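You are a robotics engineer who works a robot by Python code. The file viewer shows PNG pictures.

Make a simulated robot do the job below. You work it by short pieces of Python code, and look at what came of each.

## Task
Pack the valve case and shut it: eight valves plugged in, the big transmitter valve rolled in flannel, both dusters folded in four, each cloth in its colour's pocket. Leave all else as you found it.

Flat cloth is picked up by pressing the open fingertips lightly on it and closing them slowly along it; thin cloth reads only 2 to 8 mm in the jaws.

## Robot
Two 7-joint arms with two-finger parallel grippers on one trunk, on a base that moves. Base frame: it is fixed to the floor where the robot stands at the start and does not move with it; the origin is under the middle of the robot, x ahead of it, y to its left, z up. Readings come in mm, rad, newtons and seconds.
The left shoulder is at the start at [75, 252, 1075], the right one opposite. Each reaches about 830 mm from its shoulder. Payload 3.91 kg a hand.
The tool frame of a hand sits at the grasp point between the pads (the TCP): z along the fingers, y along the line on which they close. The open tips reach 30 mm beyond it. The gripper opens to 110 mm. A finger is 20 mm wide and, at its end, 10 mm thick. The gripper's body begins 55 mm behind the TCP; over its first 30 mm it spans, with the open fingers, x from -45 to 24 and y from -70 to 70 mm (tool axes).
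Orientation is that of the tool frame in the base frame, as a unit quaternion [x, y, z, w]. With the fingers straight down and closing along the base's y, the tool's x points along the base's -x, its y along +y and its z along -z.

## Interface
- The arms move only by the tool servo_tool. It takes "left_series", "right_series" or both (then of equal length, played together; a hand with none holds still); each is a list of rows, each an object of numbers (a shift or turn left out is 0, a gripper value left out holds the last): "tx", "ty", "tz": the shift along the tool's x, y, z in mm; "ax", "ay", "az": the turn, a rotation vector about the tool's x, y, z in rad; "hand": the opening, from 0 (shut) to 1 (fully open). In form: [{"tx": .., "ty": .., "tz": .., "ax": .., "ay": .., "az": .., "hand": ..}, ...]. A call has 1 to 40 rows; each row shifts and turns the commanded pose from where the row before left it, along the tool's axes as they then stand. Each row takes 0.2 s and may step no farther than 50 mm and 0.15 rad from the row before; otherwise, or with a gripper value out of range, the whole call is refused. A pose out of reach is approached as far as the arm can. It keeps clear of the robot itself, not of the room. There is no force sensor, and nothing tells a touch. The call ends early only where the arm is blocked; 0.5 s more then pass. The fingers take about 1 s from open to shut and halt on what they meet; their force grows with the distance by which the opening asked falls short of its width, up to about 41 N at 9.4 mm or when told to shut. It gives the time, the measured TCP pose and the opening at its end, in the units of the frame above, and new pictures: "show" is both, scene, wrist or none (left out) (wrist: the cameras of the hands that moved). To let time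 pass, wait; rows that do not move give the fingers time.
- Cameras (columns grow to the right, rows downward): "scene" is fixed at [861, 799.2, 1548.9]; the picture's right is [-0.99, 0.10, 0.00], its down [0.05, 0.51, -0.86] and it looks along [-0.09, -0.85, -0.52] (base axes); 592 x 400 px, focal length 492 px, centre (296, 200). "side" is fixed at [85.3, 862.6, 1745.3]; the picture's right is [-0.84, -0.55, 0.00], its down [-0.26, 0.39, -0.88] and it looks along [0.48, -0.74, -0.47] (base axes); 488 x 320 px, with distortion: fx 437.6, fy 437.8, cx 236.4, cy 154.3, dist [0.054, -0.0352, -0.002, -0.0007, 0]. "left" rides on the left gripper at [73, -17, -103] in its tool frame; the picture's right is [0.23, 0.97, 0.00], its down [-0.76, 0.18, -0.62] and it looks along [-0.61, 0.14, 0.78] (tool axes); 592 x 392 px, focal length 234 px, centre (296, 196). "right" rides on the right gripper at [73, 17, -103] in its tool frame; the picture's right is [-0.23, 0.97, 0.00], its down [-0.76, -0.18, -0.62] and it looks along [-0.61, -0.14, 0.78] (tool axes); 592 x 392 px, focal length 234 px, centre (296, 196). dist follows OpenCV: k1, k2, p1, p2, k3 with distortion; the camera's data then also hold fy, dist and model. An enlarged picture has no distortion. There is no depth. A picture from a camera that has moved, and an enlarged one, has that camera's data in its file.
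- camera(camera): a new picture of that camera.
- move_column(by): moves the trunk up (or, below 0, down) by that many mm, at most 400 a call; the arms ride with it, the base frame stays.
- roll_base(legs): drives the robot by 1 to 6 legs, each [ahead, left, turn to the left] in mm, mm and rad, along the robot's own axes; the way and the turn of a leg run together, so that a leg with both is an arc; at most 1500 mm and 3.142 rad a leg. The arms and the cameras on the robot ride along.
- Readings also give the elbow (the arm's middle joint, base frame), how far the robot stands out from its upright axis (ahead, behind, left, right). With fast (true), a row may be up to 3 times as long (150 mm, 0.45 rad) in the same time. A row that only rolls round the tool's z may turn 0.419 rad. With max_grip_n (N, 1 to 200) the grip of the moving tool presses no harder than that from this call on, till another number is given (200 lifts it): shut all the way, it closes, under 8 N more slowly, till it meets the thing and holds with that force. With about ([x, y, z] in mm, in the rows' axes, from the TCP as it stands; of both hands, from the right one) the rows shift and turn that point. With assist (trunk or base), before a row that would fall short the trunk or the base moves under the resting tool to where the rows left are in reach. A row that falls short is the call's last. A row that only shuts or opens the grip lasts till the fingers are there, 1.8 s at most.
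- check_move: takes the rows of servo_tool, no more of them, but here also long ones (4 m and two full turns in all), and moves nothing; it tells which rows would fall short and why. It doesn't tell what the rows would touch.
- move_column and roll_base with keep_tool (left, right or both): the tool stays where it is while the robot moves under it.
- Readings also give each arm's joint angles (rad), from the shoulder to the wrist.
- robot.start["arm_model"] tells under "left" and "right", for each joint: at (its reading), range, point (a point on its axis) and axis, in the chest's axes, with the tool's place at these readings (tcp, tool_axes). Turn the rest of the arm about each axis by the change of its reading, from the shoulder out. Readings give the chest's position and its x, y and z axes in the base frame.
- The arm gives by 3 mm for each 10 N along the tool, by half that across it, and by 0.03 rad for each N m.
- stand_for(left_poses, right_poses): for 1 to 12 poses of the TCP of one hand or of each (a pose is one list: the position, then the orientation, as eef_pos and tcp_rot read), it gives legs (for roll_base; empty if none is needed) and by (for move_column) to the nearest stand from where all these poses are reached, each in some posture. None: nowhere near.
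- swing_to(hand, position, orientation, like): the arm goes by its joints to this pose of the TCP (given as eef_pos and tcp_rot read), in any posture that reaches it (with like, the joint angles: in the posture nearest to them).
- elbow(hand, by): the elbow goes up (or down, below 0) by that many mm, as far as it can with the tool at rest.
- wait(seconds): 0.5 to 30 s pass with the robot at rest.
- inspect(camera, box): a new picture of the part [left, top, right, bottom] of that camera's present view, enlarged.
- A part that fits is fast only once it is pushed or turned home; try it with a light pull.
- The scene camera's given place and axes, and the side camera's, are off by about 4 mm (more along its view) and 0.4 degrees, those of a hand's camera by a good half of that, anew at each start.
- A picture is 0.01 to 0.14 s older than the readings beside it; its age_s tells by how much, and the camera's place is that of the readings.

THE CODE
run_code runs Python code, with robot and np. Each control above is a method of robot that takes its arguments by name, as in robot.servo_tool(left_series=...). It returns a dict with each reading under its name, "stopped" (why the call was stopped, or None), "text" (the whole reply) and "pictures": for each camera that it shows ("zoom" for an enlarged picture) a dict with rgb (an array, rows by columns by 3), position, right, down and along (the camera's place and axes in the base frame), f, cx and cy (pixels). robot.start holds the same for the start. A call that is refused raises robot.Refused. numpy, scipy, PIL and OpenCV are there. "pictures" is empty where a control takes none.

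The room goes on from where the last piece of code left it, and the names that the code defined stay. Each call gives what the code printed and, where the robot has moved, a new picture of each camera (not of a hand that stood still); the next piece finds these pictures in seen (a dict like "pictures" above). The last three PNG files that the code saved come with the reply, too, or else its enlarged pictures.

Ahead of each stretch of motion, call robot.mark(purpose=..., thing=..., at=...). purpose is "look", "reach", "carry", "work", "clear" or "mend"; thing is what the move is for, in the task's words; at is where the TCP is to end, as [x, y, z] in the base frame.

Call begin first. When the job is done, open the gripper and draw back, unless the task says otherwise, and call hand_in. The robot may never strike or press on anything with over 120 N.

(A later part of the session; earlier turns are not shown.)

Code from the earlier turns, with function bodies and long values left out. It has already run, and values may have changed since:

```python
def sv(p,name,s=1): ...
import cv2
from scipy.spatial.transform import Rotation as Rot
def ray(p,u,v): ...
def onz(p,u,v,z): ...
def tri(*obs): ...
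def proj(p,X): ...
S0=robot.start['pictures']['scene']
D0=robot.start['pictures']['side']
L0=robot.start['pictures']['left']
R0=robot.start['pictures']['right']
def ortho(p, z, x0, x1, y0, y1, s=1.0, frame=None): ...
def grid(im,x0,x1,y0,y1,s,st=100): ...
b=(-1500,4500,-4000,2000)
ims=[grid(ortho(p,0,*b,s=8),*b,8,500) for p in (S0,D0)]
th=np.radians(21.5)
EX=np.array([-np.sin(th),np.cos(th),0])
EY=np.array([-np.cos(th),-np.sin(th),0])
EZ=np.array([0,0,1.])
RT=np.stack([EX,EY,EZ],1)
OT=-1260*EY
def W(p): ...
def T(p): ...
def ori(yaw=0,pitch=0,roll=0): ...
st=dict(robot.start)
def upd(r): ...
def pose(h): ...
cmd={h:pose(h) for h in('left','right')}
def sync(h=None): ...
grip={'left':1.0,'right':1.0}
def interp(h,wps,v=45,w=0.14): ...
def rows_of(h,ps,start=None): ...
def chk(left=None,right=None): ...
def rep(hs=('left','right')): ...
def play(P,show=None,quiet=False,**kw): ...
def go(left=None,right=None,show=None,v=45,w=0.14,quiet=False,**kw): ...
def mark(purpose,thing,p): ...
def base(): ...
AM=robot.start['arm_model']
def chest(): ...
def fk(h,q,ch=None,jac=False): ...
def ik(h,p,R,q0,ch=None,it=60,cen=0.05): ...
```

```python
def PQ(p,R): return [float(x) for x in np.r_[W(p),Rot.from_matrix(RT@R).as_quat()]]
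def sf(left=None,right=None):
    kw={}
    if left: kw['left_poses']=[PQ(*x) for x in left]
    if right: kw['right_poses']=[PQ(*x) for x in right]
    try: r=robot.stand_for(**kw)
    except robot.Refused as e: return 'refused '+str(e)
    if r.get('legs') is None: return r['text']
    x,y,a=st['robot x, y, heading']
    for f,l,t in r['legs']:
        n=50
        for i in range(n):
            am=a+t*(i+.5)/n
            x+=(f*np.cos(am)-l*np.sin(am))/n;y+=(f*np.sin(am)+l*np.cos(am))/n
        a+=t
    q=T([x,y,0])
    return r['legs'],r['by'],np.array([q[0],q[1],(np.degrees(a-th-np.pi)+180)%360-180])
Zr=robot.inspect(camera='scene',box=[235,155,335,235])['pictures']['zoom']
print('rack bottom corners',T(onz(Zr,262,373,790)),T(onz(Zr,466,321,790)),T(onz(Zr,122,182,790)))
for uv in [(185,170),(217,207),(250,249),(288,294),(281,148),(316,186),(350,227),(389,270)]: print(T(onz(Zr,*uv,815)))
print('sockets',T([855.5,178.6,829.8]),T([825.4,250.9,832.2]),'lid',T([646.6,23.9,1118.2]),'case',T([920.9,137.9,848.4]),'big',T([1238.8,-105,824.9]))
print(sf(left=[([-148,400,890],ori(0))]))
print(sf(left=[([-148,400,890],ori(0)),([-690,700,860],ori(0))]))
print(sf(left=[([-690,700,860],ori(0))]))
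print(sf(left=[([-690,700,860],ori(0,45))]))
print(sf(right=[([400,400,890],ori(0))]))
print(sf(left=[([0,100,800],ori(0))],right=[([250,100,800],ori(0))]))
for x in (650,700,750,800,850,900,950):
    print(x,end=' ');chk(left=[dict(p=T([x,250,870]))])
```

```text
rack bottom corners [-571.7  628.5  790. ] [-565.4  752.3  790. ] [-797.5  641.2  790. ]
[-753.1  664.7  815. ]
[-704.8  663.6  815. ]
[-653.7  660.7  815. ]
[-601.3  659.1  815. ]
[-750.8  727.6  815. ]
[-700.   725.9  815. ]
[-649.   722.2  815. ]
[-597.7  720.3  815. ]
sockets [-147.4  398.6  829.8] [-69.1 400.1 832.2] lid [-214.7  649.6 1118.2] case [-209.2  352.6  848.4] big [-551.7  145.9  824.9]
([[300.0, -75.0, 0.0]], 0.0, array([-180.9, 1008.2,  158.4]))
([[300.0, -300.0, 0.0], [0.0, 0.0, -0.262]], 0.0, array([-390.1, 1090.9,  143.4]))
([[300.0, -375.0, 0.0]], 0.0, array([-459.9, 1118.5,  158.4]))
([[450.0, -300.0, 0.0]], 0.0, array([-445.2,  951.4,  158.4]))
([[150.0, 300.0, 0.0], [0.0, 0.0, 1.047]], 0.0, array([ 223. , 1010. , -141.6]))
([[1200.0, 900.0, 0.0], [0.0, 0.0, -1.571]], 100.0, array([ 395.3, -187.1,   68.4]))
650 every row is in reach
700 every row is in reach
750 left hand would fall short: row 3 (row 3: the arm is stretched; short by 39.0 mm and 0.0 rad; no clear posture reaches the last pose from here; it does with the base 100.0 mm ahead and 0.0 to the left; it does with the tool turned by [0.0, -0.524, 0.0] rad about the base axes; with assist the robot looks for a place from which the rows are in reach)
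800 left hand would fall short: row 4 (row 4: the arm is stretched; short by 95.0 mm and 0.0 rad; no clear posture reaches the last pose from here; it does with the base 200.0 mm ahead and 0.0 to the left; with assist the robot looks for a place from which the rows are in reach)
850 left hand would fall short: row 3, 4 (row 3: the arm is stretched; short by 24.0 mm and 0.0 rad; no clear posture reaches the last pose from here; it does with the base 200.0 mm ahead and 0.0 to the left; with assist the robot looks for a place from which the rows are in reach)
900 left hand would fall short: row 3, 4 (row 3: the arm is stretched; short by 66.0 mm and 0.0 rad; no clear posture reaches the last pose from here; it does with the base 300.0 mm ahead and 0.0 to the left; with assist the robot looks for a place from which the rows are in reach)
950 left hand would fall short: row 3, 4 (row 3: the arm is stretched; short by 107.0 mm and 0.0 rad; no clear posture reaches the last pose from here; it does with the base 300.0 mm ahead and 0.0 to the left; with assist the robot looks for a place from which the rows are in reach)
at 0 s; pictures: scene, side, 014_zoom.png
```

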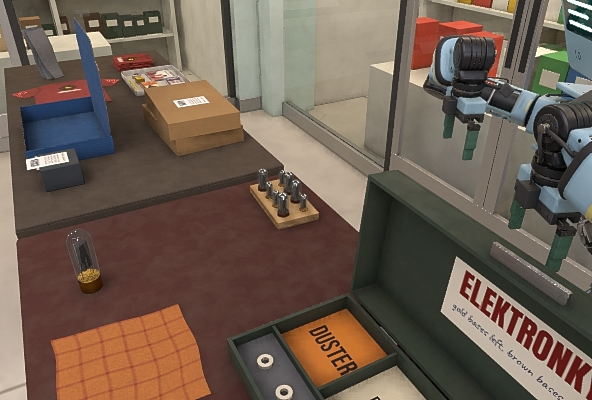

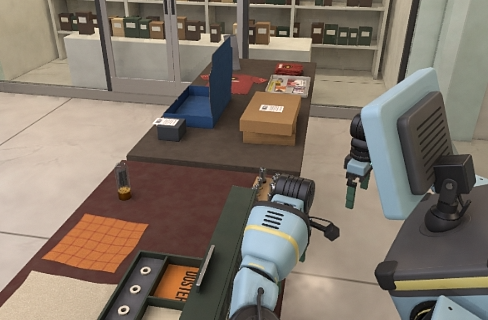

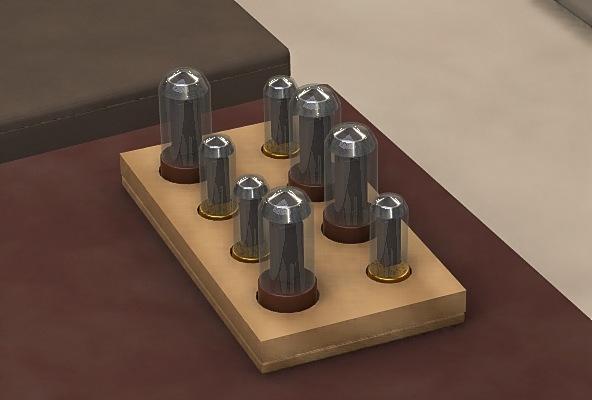

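```python
mark('reach','valves in the rack',pose('right')[0]+[0,0,150])
r=upd(robot.move_column(by=150));print(r['text']);sync()
print(chest()[0],fk('right',st['right_joint angles'])[2],base())
```

```text
t: 2.4
left_eef_pos: [398.5, 170.0, 1217.9]
left_tcp_rot: [-0.001, 1.0, -0.001, -0.001]
left_opening: 109.8
left_joint angles: [1.895, 0.651, -1.136, 1.913, 1.82, -2.002, 1.335]
left_elbow: [301.5, 432.4, 1270.4]
right_eef_pos: [376.6, -214.2, 1222.4]
right_tcp_rot: [0.002, 1.0, 0.0, -0.002]
right_opening: 109.9
right_joint angles: [1.909, 0.796, -1.117, 2.007, -1.257, 2.011, -1.841]
right_elbow: [275.7, -471.9, 1274.8]
trunk travel left (down, up): [-488.0, 26.0]
robot x, y, heading: [0.7, -0.7, -0.001]
stands out: [443.0, 280.0, 506.0, 545.0]
chest position: [5.8, -0.3, 1239.9]
chest axes: [[0.9723, 0.0, -0.2339], [0.0, 1.0, 0.0], [0.2339, 0.0, 0.9723]]
[  -2.4 1254.7 1239.9] [[-178.9 1303.3 1235.2]
 [-244.  1329.  1235.2]
 [-335.8 1290.5 1242.3]
 [-539.1 1177.2 1274. ]
 [-488.6 1102.9 1324.1]
 [-337.9  988.6 1412.7]
 [-337.8  988.8 1357.7]] [  -0.9 1259.6  158.4]
at 2 s; pictures: scene, right, left, side
```

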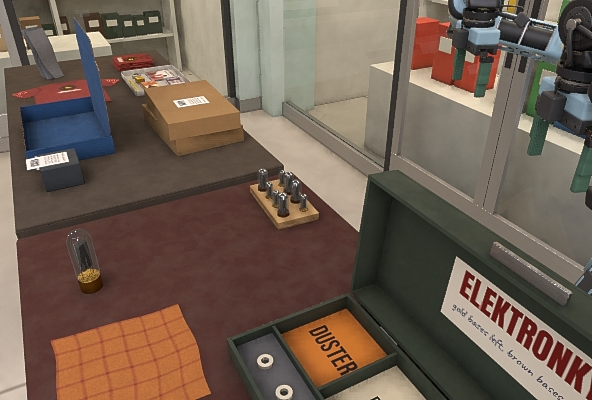

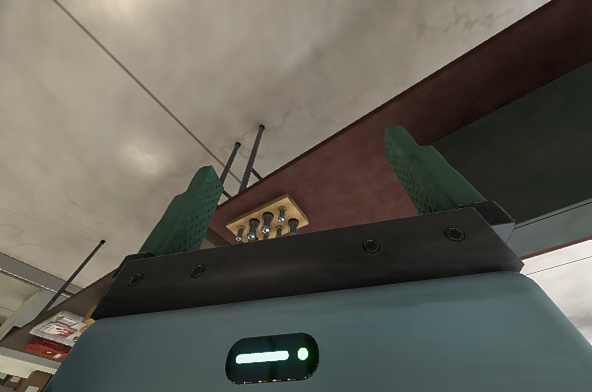

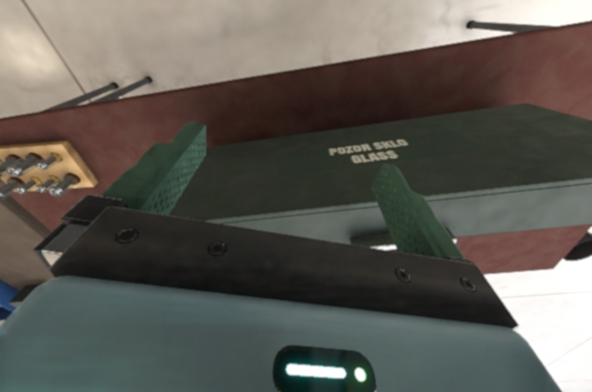

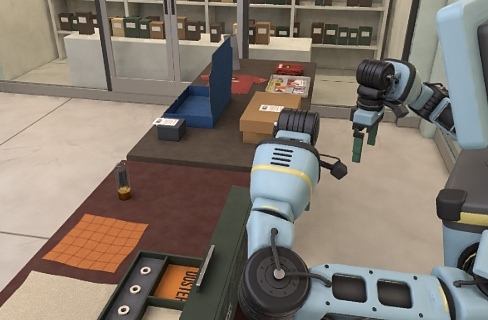

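```python
L1=seen['left'];R1=seen['right'];S1=seen['scene'];D1=seen['side']
z=robot.inspect(camera='left',box=[420,90,592,330])['pictures']['zoom'];sv(z,'a.png',2);zl=z
z=robot.inspect(camera='left',box=[300,170,480,290])['pictures']['zoom'];sv(z,'b.png',1.5);zl2=z
z=robot.inspect(camera='right',box=[215,175,325,250])['pictures']['zoom'];sv(z,'c.png',2);Zr2=z
```

```text
at 2 s; pictures: a.png, b.png, c.png
```

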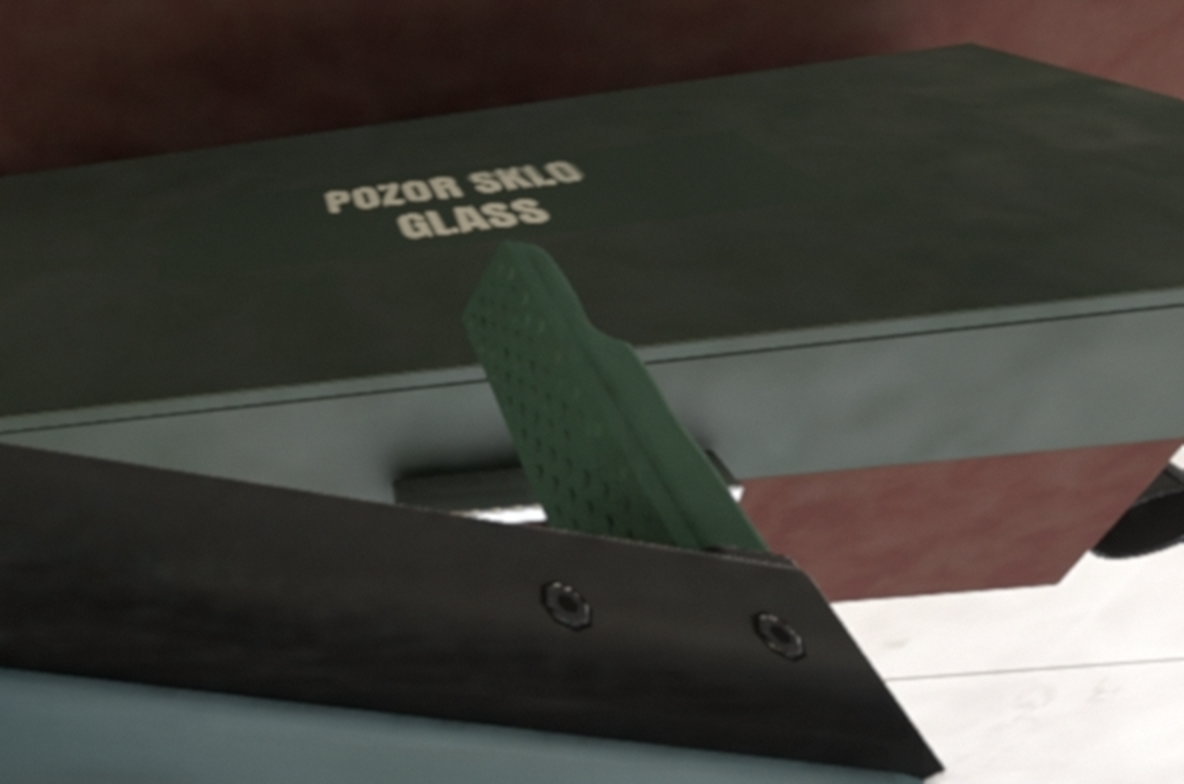

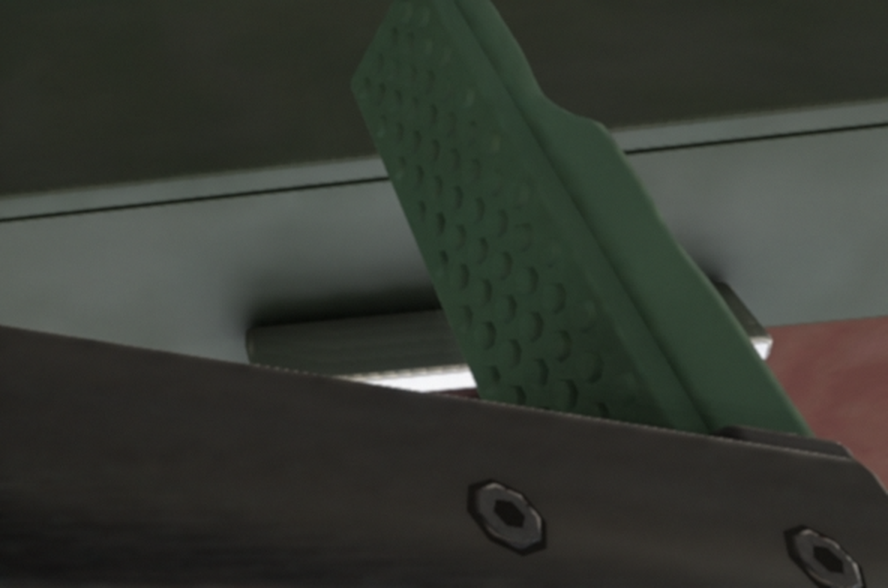

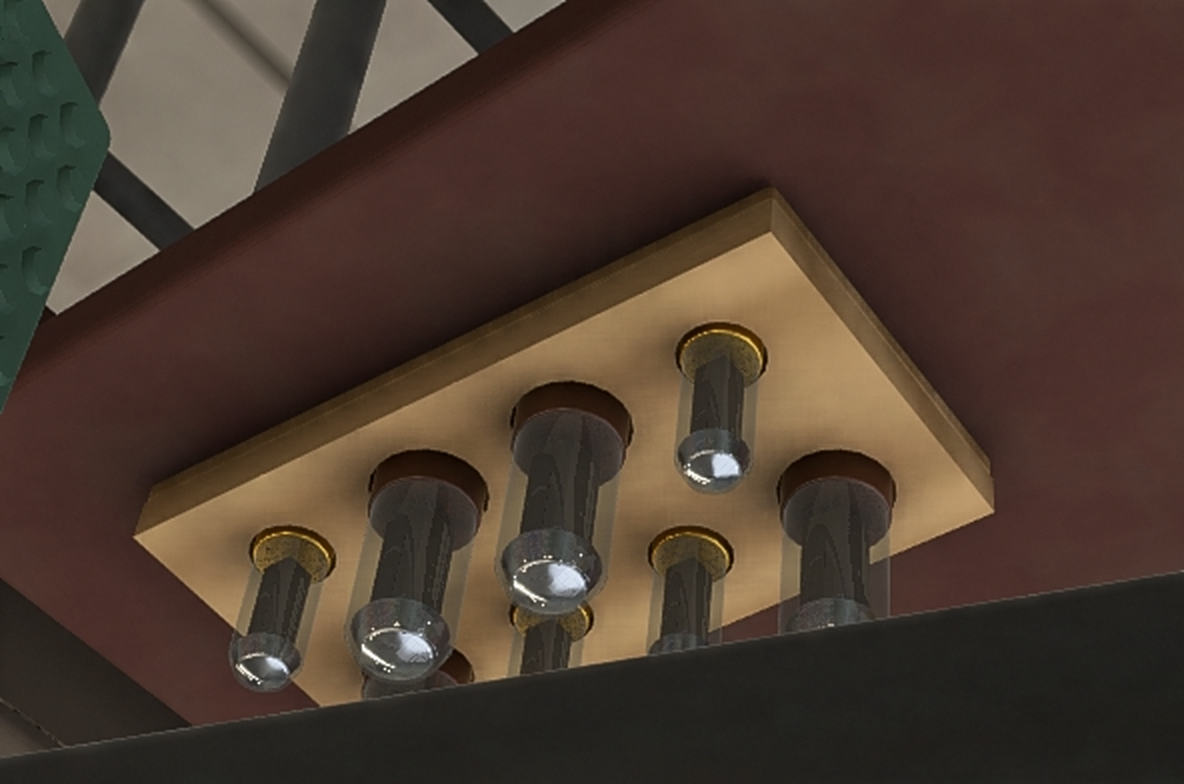

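```python
def tt(*o):
    X,e=tri(*o);return T(X),e
h=lambda u,v:(Zr2,u/2,v/2)
print('rack top near-back',tt((Zr,466,290),h(771,232)),'bottom',tt((Zr,466,321),h(772,187)))
print('rack top near-front',tt((Zr,261,341),h(994,512)),'bottom',tt((Zr,262,373),h(990,463)))
print('gold hole',tt((Zr,389,270),h(722,352)),'gold far',tt((Zr,281,148),h(292,555)))
print('gold top',tt((Zr,391,197),h(713,470)),'brown top',tt((Zr,351,128),h(550,583)),tt((Zr,317,89),h(397,652)))
print('table corner',T(onz(zl,1058/2,583/2,790)),'dark thing',T(onz(zl,1130/2,545/2,0)),T(onz(zl,1130/2,545/2,450)))
print('lid back low corner',[T(onz(zl,971/2,44/2,z)) for z in(830,845,860)])
print('lid top edges',T(onz(zl,0,415/2,1108)),T(onz(zl,590,290/2,1108)),T(onz(zl,590,438/2,1118)))
print('handle',tt((S0,1236/2.5,605/2.5),(D0,641/3,736/3)),tt((S0,1428/2.5,733/2.5),(D0,594/3,856/3)))
print('lid back corner',tt((S0,996/2.5,425/2.5),(D0,770/3,565/3)),'hinge end',T(onz(S0,880/2.5,728/2.5,850)))
def chest_at(X,Y,yaw):
    c,C=chest();b=base();Rz=Rot.from_euler('z',yaw-b[2],degrees=True).as_matrix()
    return np.array([X,Y,0])+Rz@(c-np.array([b[0],b[1],0])),Rz@C
for b,P,yaw in [((-60,990,180),(-751,728,860),180),((-60,990,180),(-147,399,890),180),((0,990,180),(-705,664,860),180),((0,990,180),(-69,399,890),180),((0,990,180),(-654,661,860),180),((50,990,180),(9,399,890),180),((50,990,180),(-598,720,860),180),((100,990,180),(87,399,890),180),((100,990,180),(-147,399,890),180)]:
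    q,ep,er,m,pts=ik('right',np.array(P,float),ori(yaw),st['right_joint angles'],chest_at(*b))
    print(b,P,np.round(q,2).tolist(),round(ep,1),round(er,2),round(m,2),'sh',pts[1],'el',pts[3],'wr',pts[5])
```

```text
rack top near-back (array([-540.9,  737.5,  828.7]), [0.3, 0.3]) bottom (array([-540.9,  737.7,  808.9]), [0.1, 0.1])
rack top near-front (array([-548.9,  617.9,  827.6]), [0.1, 0.1]) bottom (array([-549.2,  618. ,  807.2]), [0.1, 0.1])
gold hole (array([-577.5,  710.3,  828. ]), [1.3, 1.3]) gold far (array([-728.3,  717.8,  827.3]), [1.6, 1.6])
gold top (array([-577.2,  711. ,  874.5]), [1.3, 1.3]) brown top (array([-627.4,  713.4,  890.5]), [2.6, 2.6]) (array([-676.4,  716.7,  891.1]), [2.3, 2.3])
table corner [888.4  -7.6 790. ] dark thing [ 2277.2 -1191.6     0. ] [1509.6 -479.3  450. ]
lid back low corner [array([467. , 685.5, 830. ]), array([453.5, 692.1, 845. ]), array([439.9, 698.6, 860. ])]
lid top edges [ -87.9  710.9 1108. ] [ 322.5  710.4 1108. ] [ 350.5  645.8 1118. ]
handle (array([  61.3,  669. , 1140.4]), [3.0, 3.0]) (array([ 181.8,  669.5, 1142.1]), [2.5, 2.5])
lid back corner (array([-214.4,  716.1, 1116.2]), [1.2, 1.2]) hinge end [-215.8  631.5  850. ]
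(-60, 990, 180) (-751, 728, 860) [1.09, 1.63, -1.52, 1.38, -1.38, 0.93, -3.0] 0.2 0.45 0.0 sh [-311.6  965.2 1235.2] el [-645.5  956.1 1229.5] wr [-750.7  728.  1050.1]
(-60, 990, 180) (-147, 399, 890) [1.58, 0.12, -1.67, 0.83, -1.65, 1.32, -2.41] 0.0 0.0 0.53 sh [-311.6  965.2 1235.2] el [-323.1  640.4 1157.4] wr [-147.   399.  1080.1]
(0, 990, 180) (-705, 664, 860) [0.95, 1.44, -1.2, 1.12, -1.45, 1.09, -3.0] 0.2 0.51 0.0 sh [-251.6  965.2 1235.2] el [-577.6  909.5 1187.6] wr [-704.6  664.  1050.1]
(0, 990, 180) (-69, 399, 890) [1.58, 0.07, -1.67, 0.78, -1.65, 1.33, -2.41] 0.0 0.0 0.47 sh [-251.6  965.2 1235.2] el [-245.4  640.5 1156.4] wr [ -69.   399.  1080.1]
(0, 990, 180) (-654, 661, 860) [0.95, 1.49, -1.23, 1.35, -1.52, 1.06, -3.0] 0.1 0.3 0.0 sh [-251.6  965.2 1235.2] el [-580.9  920.9 1199.9] wr [-653.8  661.  1050.1]
(50, 990, 180) (9, 399, 890) [1.57, -0.02, -1.66, 0.68, -1.66, 1.33, -2.42] 0.0 0.0 0.38 sh [-201.6  965.2 1235.2] el [-164.7  643.  1154.6] wr [   9.   399.  1080.1]
(50, 990, 180) (-598, 720, 860) [0.94, 1.65, -1.38, 1.54, -1.47, 0.91, -3.0] 0.1 0.27 0.0 sh [-201.6  965.2 1235.2] el [-535.6  958.2 1236.4] wr [-597.8  720.  1050.1]
(100, 990, 180) (87, 399, 890) [1.56, -0.13, -1.64, 0.53, -1.66, 1.34, -2.46] 0.0 0.0 0.27 sh [-151.6  965.2 1235.2] el [ -77.3  649.9 1153.1] wr [  87.   399.  1080.1]
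(100, 990, 180) (-147, 399, 890) [1.58, 0.48, -1.66, 1.03, -1.65, 1.3, -2.58] 0.0 0.0 0.42 sh [-151.6  965.2 1235.2] el [-279.6  665.  1163.4] wr [-147.   399.  1080.1]
at 2 s; pictures: none, as the robot has not moved
```

```python
for hnd in ('left','right'):
  for pit in (20,30,45):
    ps=[([-728,718,868],ori(5,pit)),([-550,20,900],ori(0,pit)),([-148,400,890],ori(-30,pit))]
    print(hnd,pit,sf(**{hnd:ps}))
print(sf(left=[([-600,560,868],ori(0,0)),([-600,0,900],ori(0))],right=[([-100,560,868],ori(0,0)),([-100,0,900],ori(0))]))
print(sf(left=[([-600,520,868],ori(0,0)),([-600,0,900],ori(0))],right=[([-100,520,868],ori(0,0)),([-100,0,900],ori(0))]))
print(sf(left=[([-200,520,868],ori(0,0))],right=[([300,520,868],ori(0,0)),([300,0,900],ori(0))]))
```

```text
left 20 legs: None
by: None
left 30 legs: None
by: None
left 45 legs: None
by: None
right 20 legs: None
by: None
right 30 legs: None
by: None
right 45 legs: None
by: None
legs: None
by: None
legs: None
by: None
legs: None
by: None
at 2 s; pictures: scene, side
```

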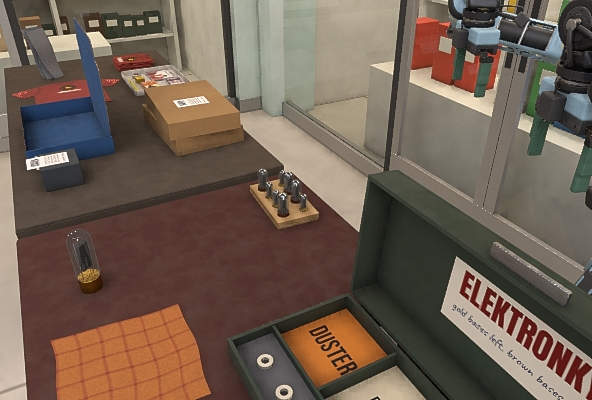

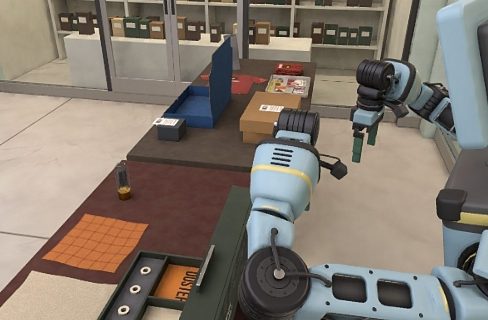

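```python
for hnd in ('left','right'):
  for Y in (82,150,250):
    for pit in (0,30,45):
        ps=[([-660,Y,868],ori(180,pit)),([-600,650,900],ori(180,0))]
        print(hnd,Y,pit,str(sf(**{hnd:ps})).replace('\n',' '))
```

```text
left 82 0 legs: None by: None
left 82 30 legs: None by: None
left 82 45 ([[375.0, -375.0, 0.0], [0.0, 0.0, -1.047]], -400.0, array([-487.5, 1048.6,   98.5]))
left 150 0 legs: None by: None
left 150 30 ([[450.0, -375.0, 0.0], [0.0, 0.0, -0.262]], -200.0, array([-515. ,  978.9,  143.4]))
left 150 45 ([[450.0, -375.0, 0.0], [0.0, 0.0, -0.262]], -200.0, array([-515. ,  978.9,  143.4]))
left 250 0 ([[450.0, -375.0, 0.0], [0.0, 0.0, -0.262]], -200.0, array([-515. ,  978.9,  143.4]))
left 250 30 ([[450.0, -375.0, 0.0], [0.0, 0.0, -0.262]], -200.0, array([-515. ,  978.9,  143.4]))
left 250 45 ([[450.0, -375.0, 0.0], [0.0, 0.0, -0.262]], -100.0, array([-515. ,  978.9,  143.4]))
right 82 0 legs: None by: None
right 82 30 legs: None by: None
right 82 45 ([[450.0, -525.0, 0.0], [0.0, 0.0, 1.047]], -300.0, array([-654.5, 1034. , -141.6]))
right 150 0 legs: None by: None
right 150 30 ([[450.0, -375.0, 0.0], [0.0, 0.0, 0.524]], -300.0, array([-515. ,  978.9, -171.5]))
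right 150 45 ([[375.0, -225.0, 0.0], [0.0, 0.0, 0.524]], -300.0, array([-348. ,  993.5, -171.5]))
right 250 0 ([[375.0, -75.0, 0.0], [0.0, 0.0, 1.047]], 0.0, array([-208.4,  938.4, -141.6]))
right 250 30 ([[450.0, 0.0, 0.0], [0.0, 0.0, 0.524]], 0.0, array([-166.3,  841.1, -171.5]))
right 250 45 ([[450.0, 0.0, 0.0], [0.0, 0.0, 0.524]], 0.0, array([-166.3,  841.1, -171.5]))
at 2 s; pictures: scene, side
```

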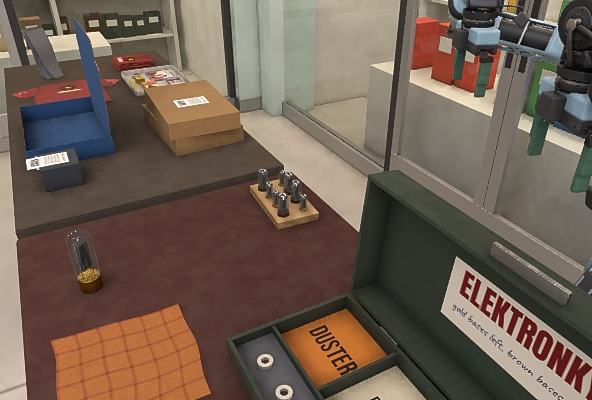

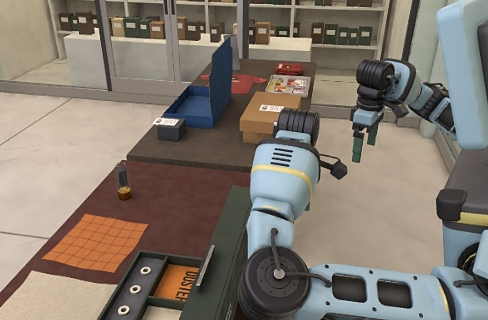

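```python
def swivel(h,pts):
    s,e,w=pts[1],pts[3],pts[5];a=(w-s)/np.linalg.norm(w-s)
    up=EZ-a*a[2];up/=np.linalg.norm(up);out=np.cross(a,up)*(1 if h=='right' else -1)
    return np.degrees(np.arctan2((e-s)@up,(e-s)@out))
def iks(h,p,R,q0,sw,ch=None,it=80):
    rg=np.array(AM[h]['range']);q=np.array(q0,float);p=np.array(p,float)
    for k in range(it):
        P,Rr,J,pts=fk(h,q,ch,True)
        e=np.r_[(p-P)/300,Rot.from_matrix(R@Rr.T).as_rotvec()];J=J.copy();J[:3]/=300
        n=np.linalg.svd(J)[2][-1];s0=swivel(h,pts);ds=(swivel(h,fk(h,q+1e-3*n,ch)[2])-s0)/1e-3
        dq=J.T@np.linalg.solve(J@J.T+1e-4*np.eye(6),e)+n*np.clip((sw-s0)/(ds if abs(ds)>1 else 1),-.2,.2)*0.6*(k<it-4)
        dq*=min(1,0.25/max(1e-9,np.abs(dq).max()));q=np.clip(q+dq,rg[:,0],rg[:,1])
        if np.abs(dq).max()<1e-4: break
    P,Rr,pts=fk(h,q,ch)
    return q,np.linalg.norm(p-P),np.linalg.norm(Rot.from_matrix(R@Rr.T).as_rotvec()),np.minimum(q-rg[:,0],rg[:,1]-q).min(),pts
BOX=[(np.array([-217,630,790.]),np.array([460,718,1120.])),(np.array([58,660,1110.]),np.array([185,678,1144.]))]
def lidclear(pts,P=None):
    ch=[pts[1],pts[3],pts[5]]+([P] if P is not None else [])
    Q=np.vstack([np.linspace(a,b,25) for a,b in zip(ch[:-1],ch[1:])])
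    return min(np.linalg.norm(np.maximum(0,np.maximum(lo-Q,Q-hi)),axis=1).min() for lo,hi in BOX)
print('swivel now',swivel('right',fk('right',st['right_joint angles'])[2]),swivel('left',fk('left',st['left_joint angles'])[2]))
ch=chest_at(16,980,210)
for P,yaw in [((-728,718,880),90),((-577,710,880),90),((-731,656,895),90),((-400,520,950),135),((-147,399,900),180),((87,399,900),200),((165,399,915),200)]:
  for sw in (0,30,60):
    q,ep,er,m,pts=iks('right',P,ori(yaw),st['right_joint angles'],sw,ch)
    print(P,sw,round(swivel('right',pts)),np.round(q,2).tolist(),round(ep,1),round(er,2),round(m,2),'el',pts[3],'clear',round(lidclear(pts)))
```

```text
swivel now -15.202756891451095 -14.848761657860225
(-728, 718, 880) 0 0 [2.13, 2.47, -1.93, 1.12, -1.73, 1.33, -2.33] 0.0 0.0 0.1 el [-502.   913.1 1148.6] clear 162
(-728, 718, 880) 30 30 [1.81, 2.34, -2.17, 1.12, -1.29, 1.04, -2.35] 0.0 0.0 0.22 el [-518.2  889.9 1217.4] clear 163
(-728, 718, 880) 60 60 [1.49, 2.17, -2.37, 1.12, -0.73, 0.8, -2.54] 0.0 0.0 0.2 el [-522.   835.3 1267.8] clear 163
(-577, 710, 880) 0 8 [1.97, 2.57, -2.03, 1.84, -1.83, 1.25, -1.8] 43.1 0.1 0.0 el [-495.5  954.6 1179.1] clear 163
(-577, 710, 880) 30 30 [1.67, 2.52, -2.12, 1.83, -1.62, 0.93, -1.75] 0.0 0.0 0.05 el [-503.1  946.4 1254.2] clear 163
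(-577, 710, 880) 60 60 [1.22, 2.3, -2.16, 1.83, -1.25, 0.51, -1.84] 0.0 0.0 0.26 el [-508.   854.8 1333.8] clear 163
(-731, 656, 895) 0 0 [2.15, 2.31, -1.95, 1.01, -1.7, 1.35, -2.28] 0.0 0.0 0.26 el [-512.9  862.4 1156.6] clear 159
(-731, 656, 895) 30 30 [1.81, 2.2, -2.15, 1.01, -1.24, 1.09, -2.31] 0.0 0.0 0.37 el [-523.1  840.9 1218.7] clear 162
(-731, 656, 895) 60 60 [1.44, 2.05, -2.3, 1.01, -0.68, 0.87, -2.49] 0.0 0.0 0.27 el [-519.9  792.5 1264.2] clear 162
(-400, 520, 950) 0 0 [2.08, 2.11, -2.01, 2.03, -1.79, 1.45, -1.86] 0.0 0.0 0.46 el [-518.   802.1 1182.5] clear 155
(-400, 520, 950) 30 30 [1.17, 2.02, -1.5, 2.03, -1.55, 1.0, -1.82] 0.0 0.0 0.48 el [-507.1  757.  1306.3] clear 163
(-400, 520, 950) 60 60 [0.32, 2.15, -1.06, 2.03, -1.2, 0.55, -1.94] 0.0 0.0 0.41 el [-442.3  685.8 1396.9] clear 163
(-147, 399, 900) 0 0 [1.15, 1.21, -1.19, 1.74, -1.83, 1.38, -2.11] 0.0 0.0 0.63 el [-390.   577.2 1157. ] clear 100
(-147, 399, 900) 30 30 [2.11, 1.11, -2.44, 1.74, -1.52, 0.97, -2.06] 0.0 0.0 0.13 el [-356.6  544.8 1263.5] clear 129
(-147, 399, 900) 60 35 [2.2, 1.05, -2.57, 1.74, -1.46, 0.89, -2.07] 6.3 0.01 0.0 el [-344.7  540.3 1280.6] clear 133
(87, 399, 900) 0 0 [1.54, 0.61, -1.59, 1.37, -1.75, 1.36, -2.19] 0.0 0.0 0.64 el [-193.7  507.5 1158.5] clear 66
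(87, 399, 900) 30 30 [1.89, 0.51, -2.19, 1.37, -1.35, 1.02, -2.2] 0.0 0.0 0.37 el [-160.6  500.  1244.3] clear 118
(87, 399, 900) 60 53 [2.12, 0.29, -2.57, 1.38, -0.86, 0.74, -2.38] 52.4 0.11 0.0 el [-100.2  519.5 1309.6] clear 139
(165, 399, 915) 0 0 [1.6, 0.38, -1.61, 1.11, -1.7, 1.38, -2.21] 0.0 0.0 0.63 el [-114.6  514.3 1166.9] clear 70
(165, 399, 915) 30 30 [1.86, 0.3, -2.15, 1.11, -1.25, 1.1, -2.24] 0.0 0.0 0.41 el [ -89.4  513.9 1236.8] clear 116
(165, 399, 915) 60 55 [2.03, 0.12, -2.57, 1.12, -0.75, 0.88, -2.41] 16.9 0.04 0.0 el [ -45.3  535.6 1285.8] clear 133
at 2 s; pictures: none, as the robot has not moved
```

```python
def legs_to(wps):
    b=base();legs=[]
    for X,Y,yaw in wps:
        d=np.radians((yaw-b[2]+180)%360-180);am=np.radians(b[2])+d/2
        fw=np.array([-np.sin(am),np.cos(am)]);lf=np.array([-np.cos(am),-np.sin(am)])
        k=np.sinc(d/2/np.pi);dv=np.array([X-b[0],Y-b[1]])
        legs.append([float(dv@fw/k),float(dv@lf/k),float(d)]);b=np.array([X,Y,yaw])
    return legs
def drive(wps,**kw):
    r=upd(robot.roll_base(legs=legs_to(wps),**kw));sync()
    print('t',st['t'],'base',base(),'stopped',r['stopped'],'out',st['stands out']);return r
print(legs_to([(40,950,200)]))
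mark('reach','valves in the rack',[-32,523,1222])
r=drive([(40,950,200)]);rep()
```

```text
[[315.8998415864811, 46.11568559153897, 0.7253116395776468]]
t 5.4 base [  41.2  946.1 -159.8] stopped None out [442.0, 280.0, 505.0, 545.0]
left [ 337.3  631.4 1219.1] err [0. 0. 0.] rot err [0. 0. 0.] open 109.8 q [1.9, 0.65, -1.13, 1.91, 1.82, -2.0, 1.34] elb [ 550.3  809.7 1275.1]
right [ -31.8  521.2 1224.7] err [0. 0. 0.] rot err [0. 0. 0.] open 109.9 q [1.91, 0.79, -1.12, 2.0, -1.26, 2.01, -1.84] elb [-305.6  525.7 1276. ]
at 5 s; pictures: scene, right, left, side
```

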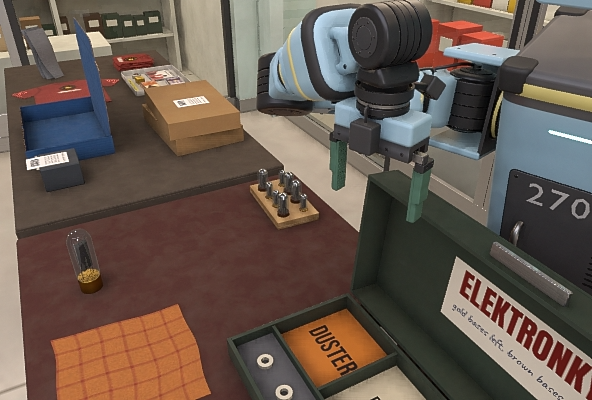

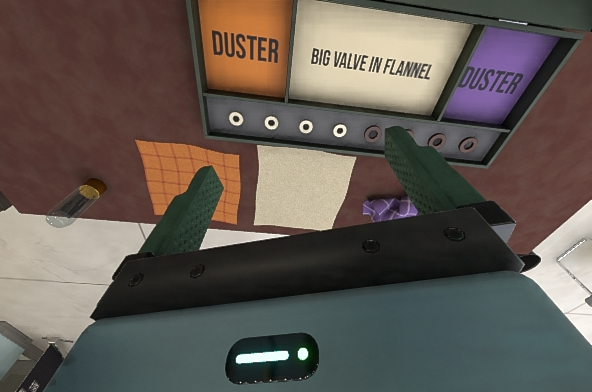

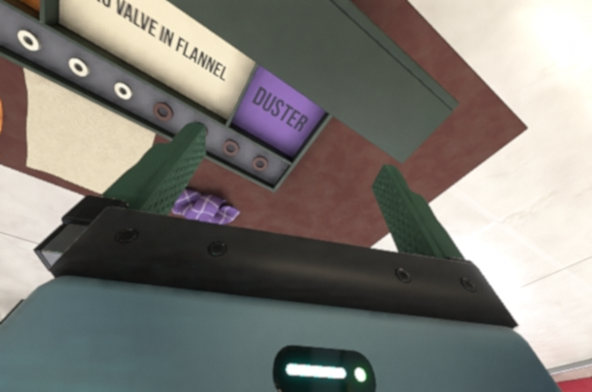

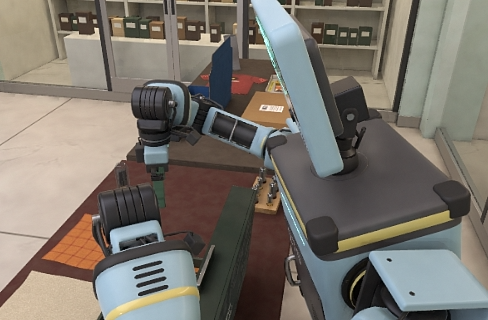

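```python
R2=seen['right'];L2=seen['left'];S2=seen['scene'];D2=seen['side']
def zoom(cam,box): return robot.inspect(camera=cam,box=[int(round(x)) for x in box])['pictures']['zoom']
def zat(cam,P,p,half=50):
    u,v=proj(p,W(P));H,Wd=p['rgb'].shape[:2];hh=half*H/Wd
    u=np.clip(u,half,Wd-half);v=np.clip(v,hh,H-hh)
    return zoom(cam,[u-half,v-hh,u+half,v+hh])
def mosaic(cam,n=3,box=None):
    # high resolution picture of the whole view, tiled from enlarged parts
    p=robot.camera(camera=cam)['pictures'][cam];H,Wd=p['rgb'].shape[:2]
    x0,y0,x1,y1=box or (0,0,Wd,H)
    out=np.zeros((int((y1-y0)*n),int((x1-x0)*n),3),np.uint8)
    q=dict(p);q.pop('dist',None);q.pop('fy',None);q['f']=p['f']*n;q['cx']=(p['cx']-x0)*n;q['cy']=(p['cy']-y0)*n
    tw,thh=Wd//n,H//n
    for ty in range(y0,y1,thh-2):
        for tx in range(x0,x1,tw-2):
            a,b=min(tx,Wd-tw),min(ty,H-thh)
            z=zoom(cam,[a,b,a+tw,b+thh]);s=q['f']/z['f']
            M=np.array([[s,0,q['cx']-s*z['cx']+0.5*s-0.5],[0,s,q['cy']-s*z['cy']+0.5*s-0.5]])
            im=cv2.warpAffine(z['rgb'],M,out.shape[1::-1],flags=cv2.INTER_CUBIC,borderMode=cv2.BORDER_REPLICATE)
            mk=cv2.warpAffine(np.ones(z['rgb'].shape[:2],np.uint8),M,out.shape[1::-1],flags=cv2.INTER_NEAREST)
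            out[mk>0]=im[mk>0]
    q['rgb']=out;return q
RM2=mosaic('right',4,(30,0,592,260));sv(RM2,'a.png',0.85)
LM2=mosaic('left',4,(0,0,400,260));sv(LM2,'b.png')
print(robot.camera(camera='right')['t'])
```

```text
Traceback (most recent call last):
  File "code16", line 26, in <module>
    print(robot.camera(camera='right')['t'])
          ~~~~~~~~~~~~~~~~~~~~~~~~~~~~^^^^^
KeyError: 't'
at 5 s; pictures: a.png, b.png
```

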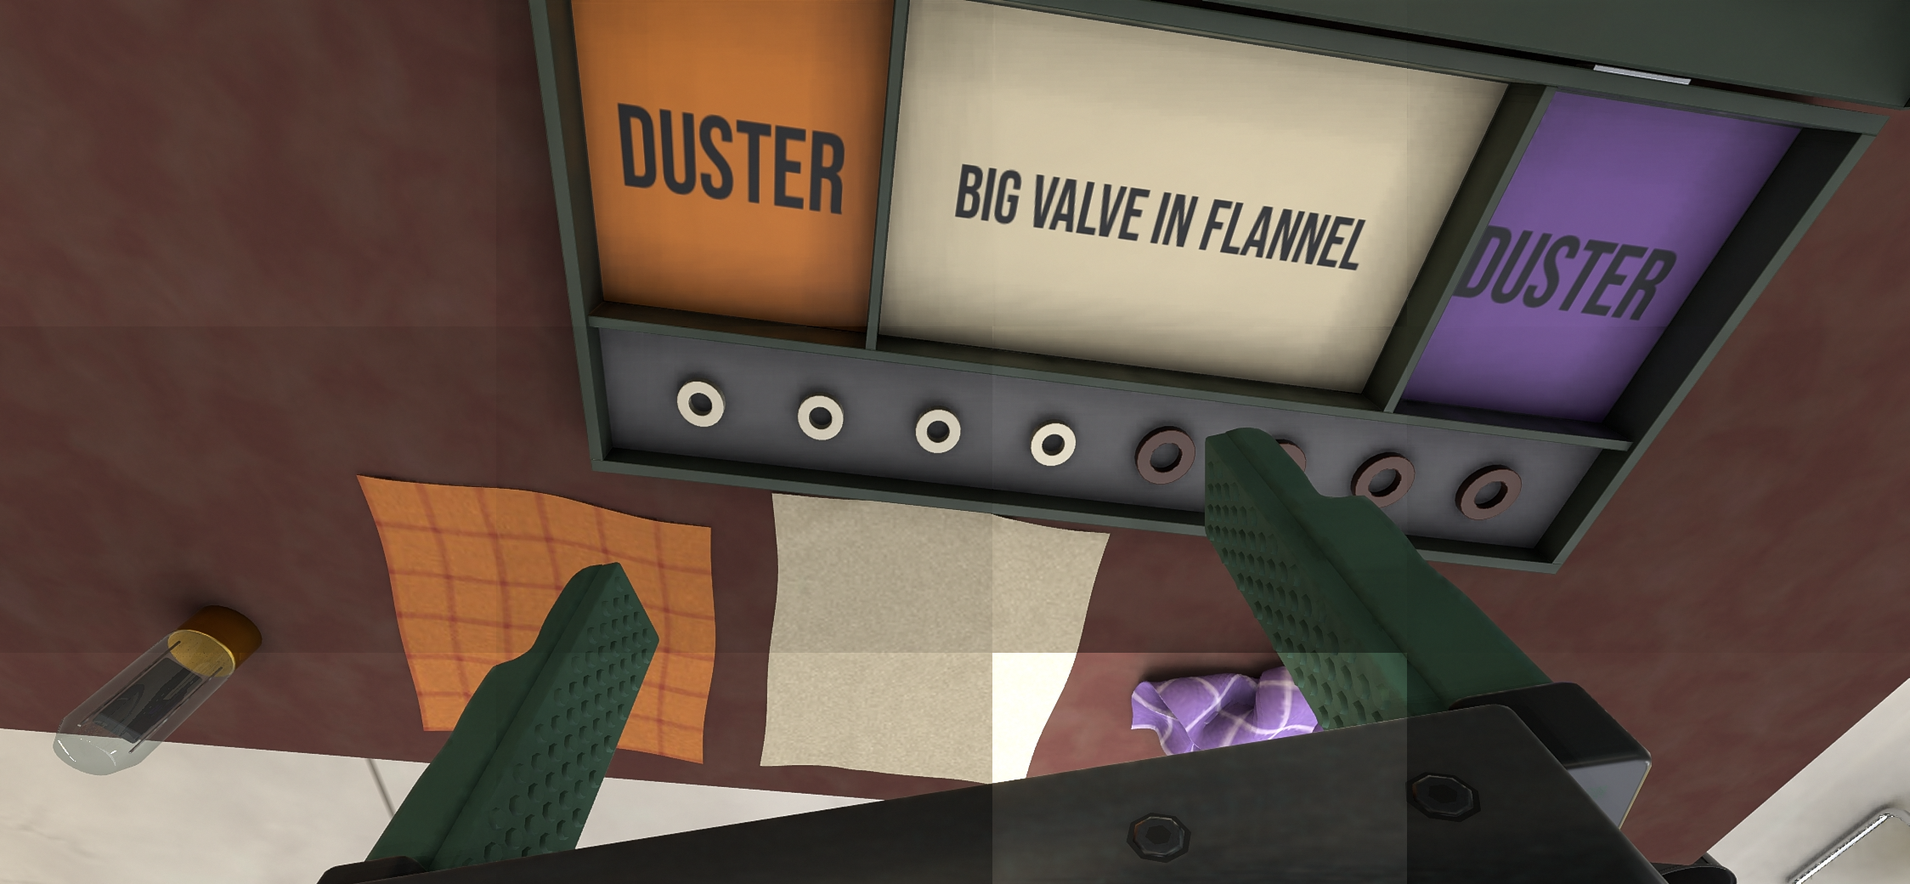

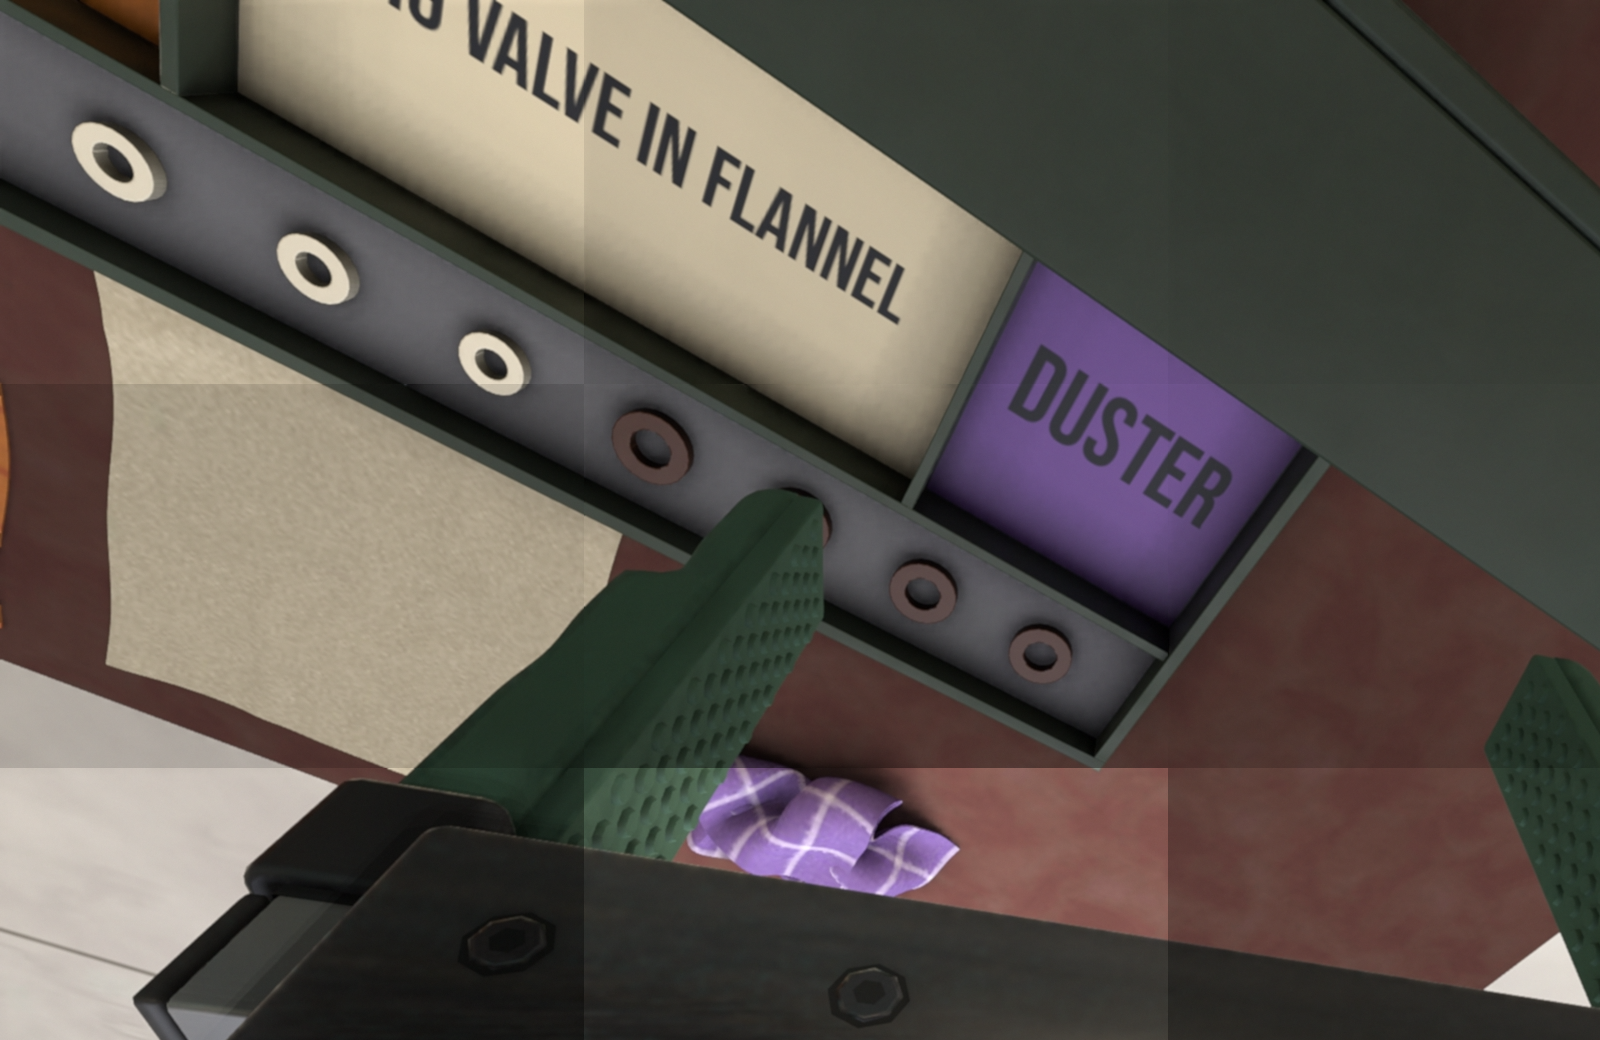

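```python
def camtool(p,pos,quat):
    R=Rot.from_quat(quat).as_matrix()
    return R.T@(p['position']-np.array(pos)), np.round(R.T@np.stack([p['right'],p['down'],p['along']],1),4).T.tolist()
print(camtool(R0,robot.start['right_eef_pos'],robot.start['right_tcp_rot']))
print(camtool(R1,[376.6,-214.2,1222.4],[0.002,1,0,-0.002]))
print(camtool(R2,st['right_eef_pos'],st['right_tcp_rot']),camtool(RM2,st['right_eef_pos'],st['right_tcp_rot'])[0])
print(camtool(L0,robot.start['left_eef_pos'],robot.start['left_tcp_rot']))
print(camtool(L1,[398.5,170.0,1217.9],[-0.001,1,-0.001,-0.001]))
print(camtool(L2,st['left_eef_pos'],st['left_tcp_rot']))
a=lambda u,v:(RM2,u/.85,v/.85);b=lambda u,v:(LM2,u,v)
for n,p,q in [('s2',(821,417),(114,162)),('s3',(938,430),(314,268)),('s4',(1053,443),(492,363)),('s5',(1167,456),(651,449)),('s7',(1385,479),(922,594)),('s8',(1491,491),(1039,657)),('front right outer',(1556,572),(1098,768)),('div R end',(1627,449),(1164,659)),('div2',(1392,412),(908,507)),('div1',(871,349),(170,93)),('floor mid fl',(882,336),(239,93)),('floor mid fr',(1363,392),(912,472)),('flannel fl',(761,766),(106,664)),('purple floor fr',(1603,419),(1168,625))]:
    print(n,tt(a(*p),b(*q)))
print('s1',tt(a(701,403),(S0,661/2.5,902/2.5),(D0,436/3,811/3)),T(onz(*a(701,403),843)))
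for z in (800,):
  print('orange',[T(onz(*a(*p),z)) for p in [(357,476),(711,527),(703,763),(423,730)]])
  print('flannel',[T(onz(*a(*p),z)) for p in [(1110,534),(761,766)]],'big',T(onz(*a(228,636),z)))
print(tt(a(357,476),(S0,444/2.5,761/2.5),(D0,446/3,673/3)),tt(a(423,730),(S0,127/2.5,853/2.5),(D0,257/3,641/3)))
print('dark',T(onz(R2,530,262,0)),T(onz(R2,530,262,450)),'chair',T(onz(R2,558,260,0)),T(onz(R2,585,238,0)),T(onz(R2,30,350,0)))
print(tt((R2,528,262),(zl,1135/2,530/2)))
sv(zoom('right',[490,215,592,340]),'a.png',1.5);sv(zoom('right',[0,280,130,392]),'b.png',1.5)
```

```text
(array([  72.3,   16.3, -102.3]), [[-0.2307, 0.973, -0.0014], [-0.7616, -0.1815, -0.6221], [-0.6056, -0.1425, 0.783]])
(array([  73.4,   16.3, -103.6]), [[-0.2243, 0.9745, -0.0009], [-0.7629, -0.1761, -0.622], [-0.6063, -0.1389, 0.783]])
(array([  73.5,   18. , -103.4]), [[-0.2253, 0.9743, 0.002], [-0.7638, -0.1753, -0.6211], [-0.6049, -0.1416, 0.7837]]) [  73.5   18.  -103.4]
(array([  70.5,  -17.1, -105.3]), [[0.2254, 0.9743, 0.0027], [-0.7608, 0.1777, -0.6242], [-0.6087, 0.1386, 0.7813]])
(array([  72. ,  -16.3, -103.1]), [[0.2284, 0.9736, -0.0008], [-0.7615, 0.1781, -0.6233], [-0.6066, 0.143, 0.7821]])
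(array([  71.8,  -17.5, -104. ]), [[0.2266, 0.974, -0.0002], [-0.7634, 0.1775, -0.6209], [-0.6047, 0.1409, 0.7838]])
s2 (array([-69.9, 401.5, 834.8]), [0.6, 0.6])
s3 (array([  5. , 401.6, 833.9]), [0.4, 0.4])
s4 (array([ 80.5, 401.5, 833.2]), [0.2, 0.2])
s5 (array([156.6, 401.8, 833.9]), [0.1, 0.1])
s7 (array([307.4, 402.5, 833.3]), [1.1, 1.1])
s8 (array([383. , 402.6, 833.3]), [1.4, 1.4])
front right outer (array([450.9, 357.1, 847.4]), [0.2, 0.2])
div R end (array([444.8, 445.2, 841.3]), [0.1, 0.1])
div2 (array([280.8, 450.9, 844.7]), [0.2, 0.2])
div1 (array([-42.3, 449.5, 844.5]), [0.1, 0.1])
floor mid fl (array([-36.7, 450.7, 816.9]), [1.2, 1.2])
floor mid fr (array([274.3, 454. , 815.5]), [1.9, 1.9])
flannel fl (array([-108.3,   51.7,  806. ]), [0.9, 0.9])
purple floor fr (array([442. , 453.6, 814.5]), [0.5, 0.5])
s1 (array([-146.4,  398.7,  830.5]), [0.6, 1.6, 1.0]) [-143.1  404.   843. ]
orange [array([-397.3,  304.1,  800. ]), array([-148.3,  293.4,  800. ]), array([-163. ,   41.5,  800. ]), array([-413. ,   53.5,  800. ])]
flannel [array([147.8, 323.7, 800. ]), array([-109. ,   44.1,  800. ])] big [-545.5  143.6  800. ]
(array([-398.7,  304.1,  799.1]), [0.9, 1.9, 1.7]) (array([-416.9,   50.6,  795.6]), [1.7, 1.5, 2.6])
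dark [2350.7 -970.     0. ] [1540.5 -439.1  450. ] chair [2585.2 -910.6    0. ] [2565.  -607.2    0. ] [-3567.1 -3916.7     0. ]
(array([1441.2, -384.3,  489.8]), [7.9, 7.9])
at 5 s; pictures: a.png, b.png
```

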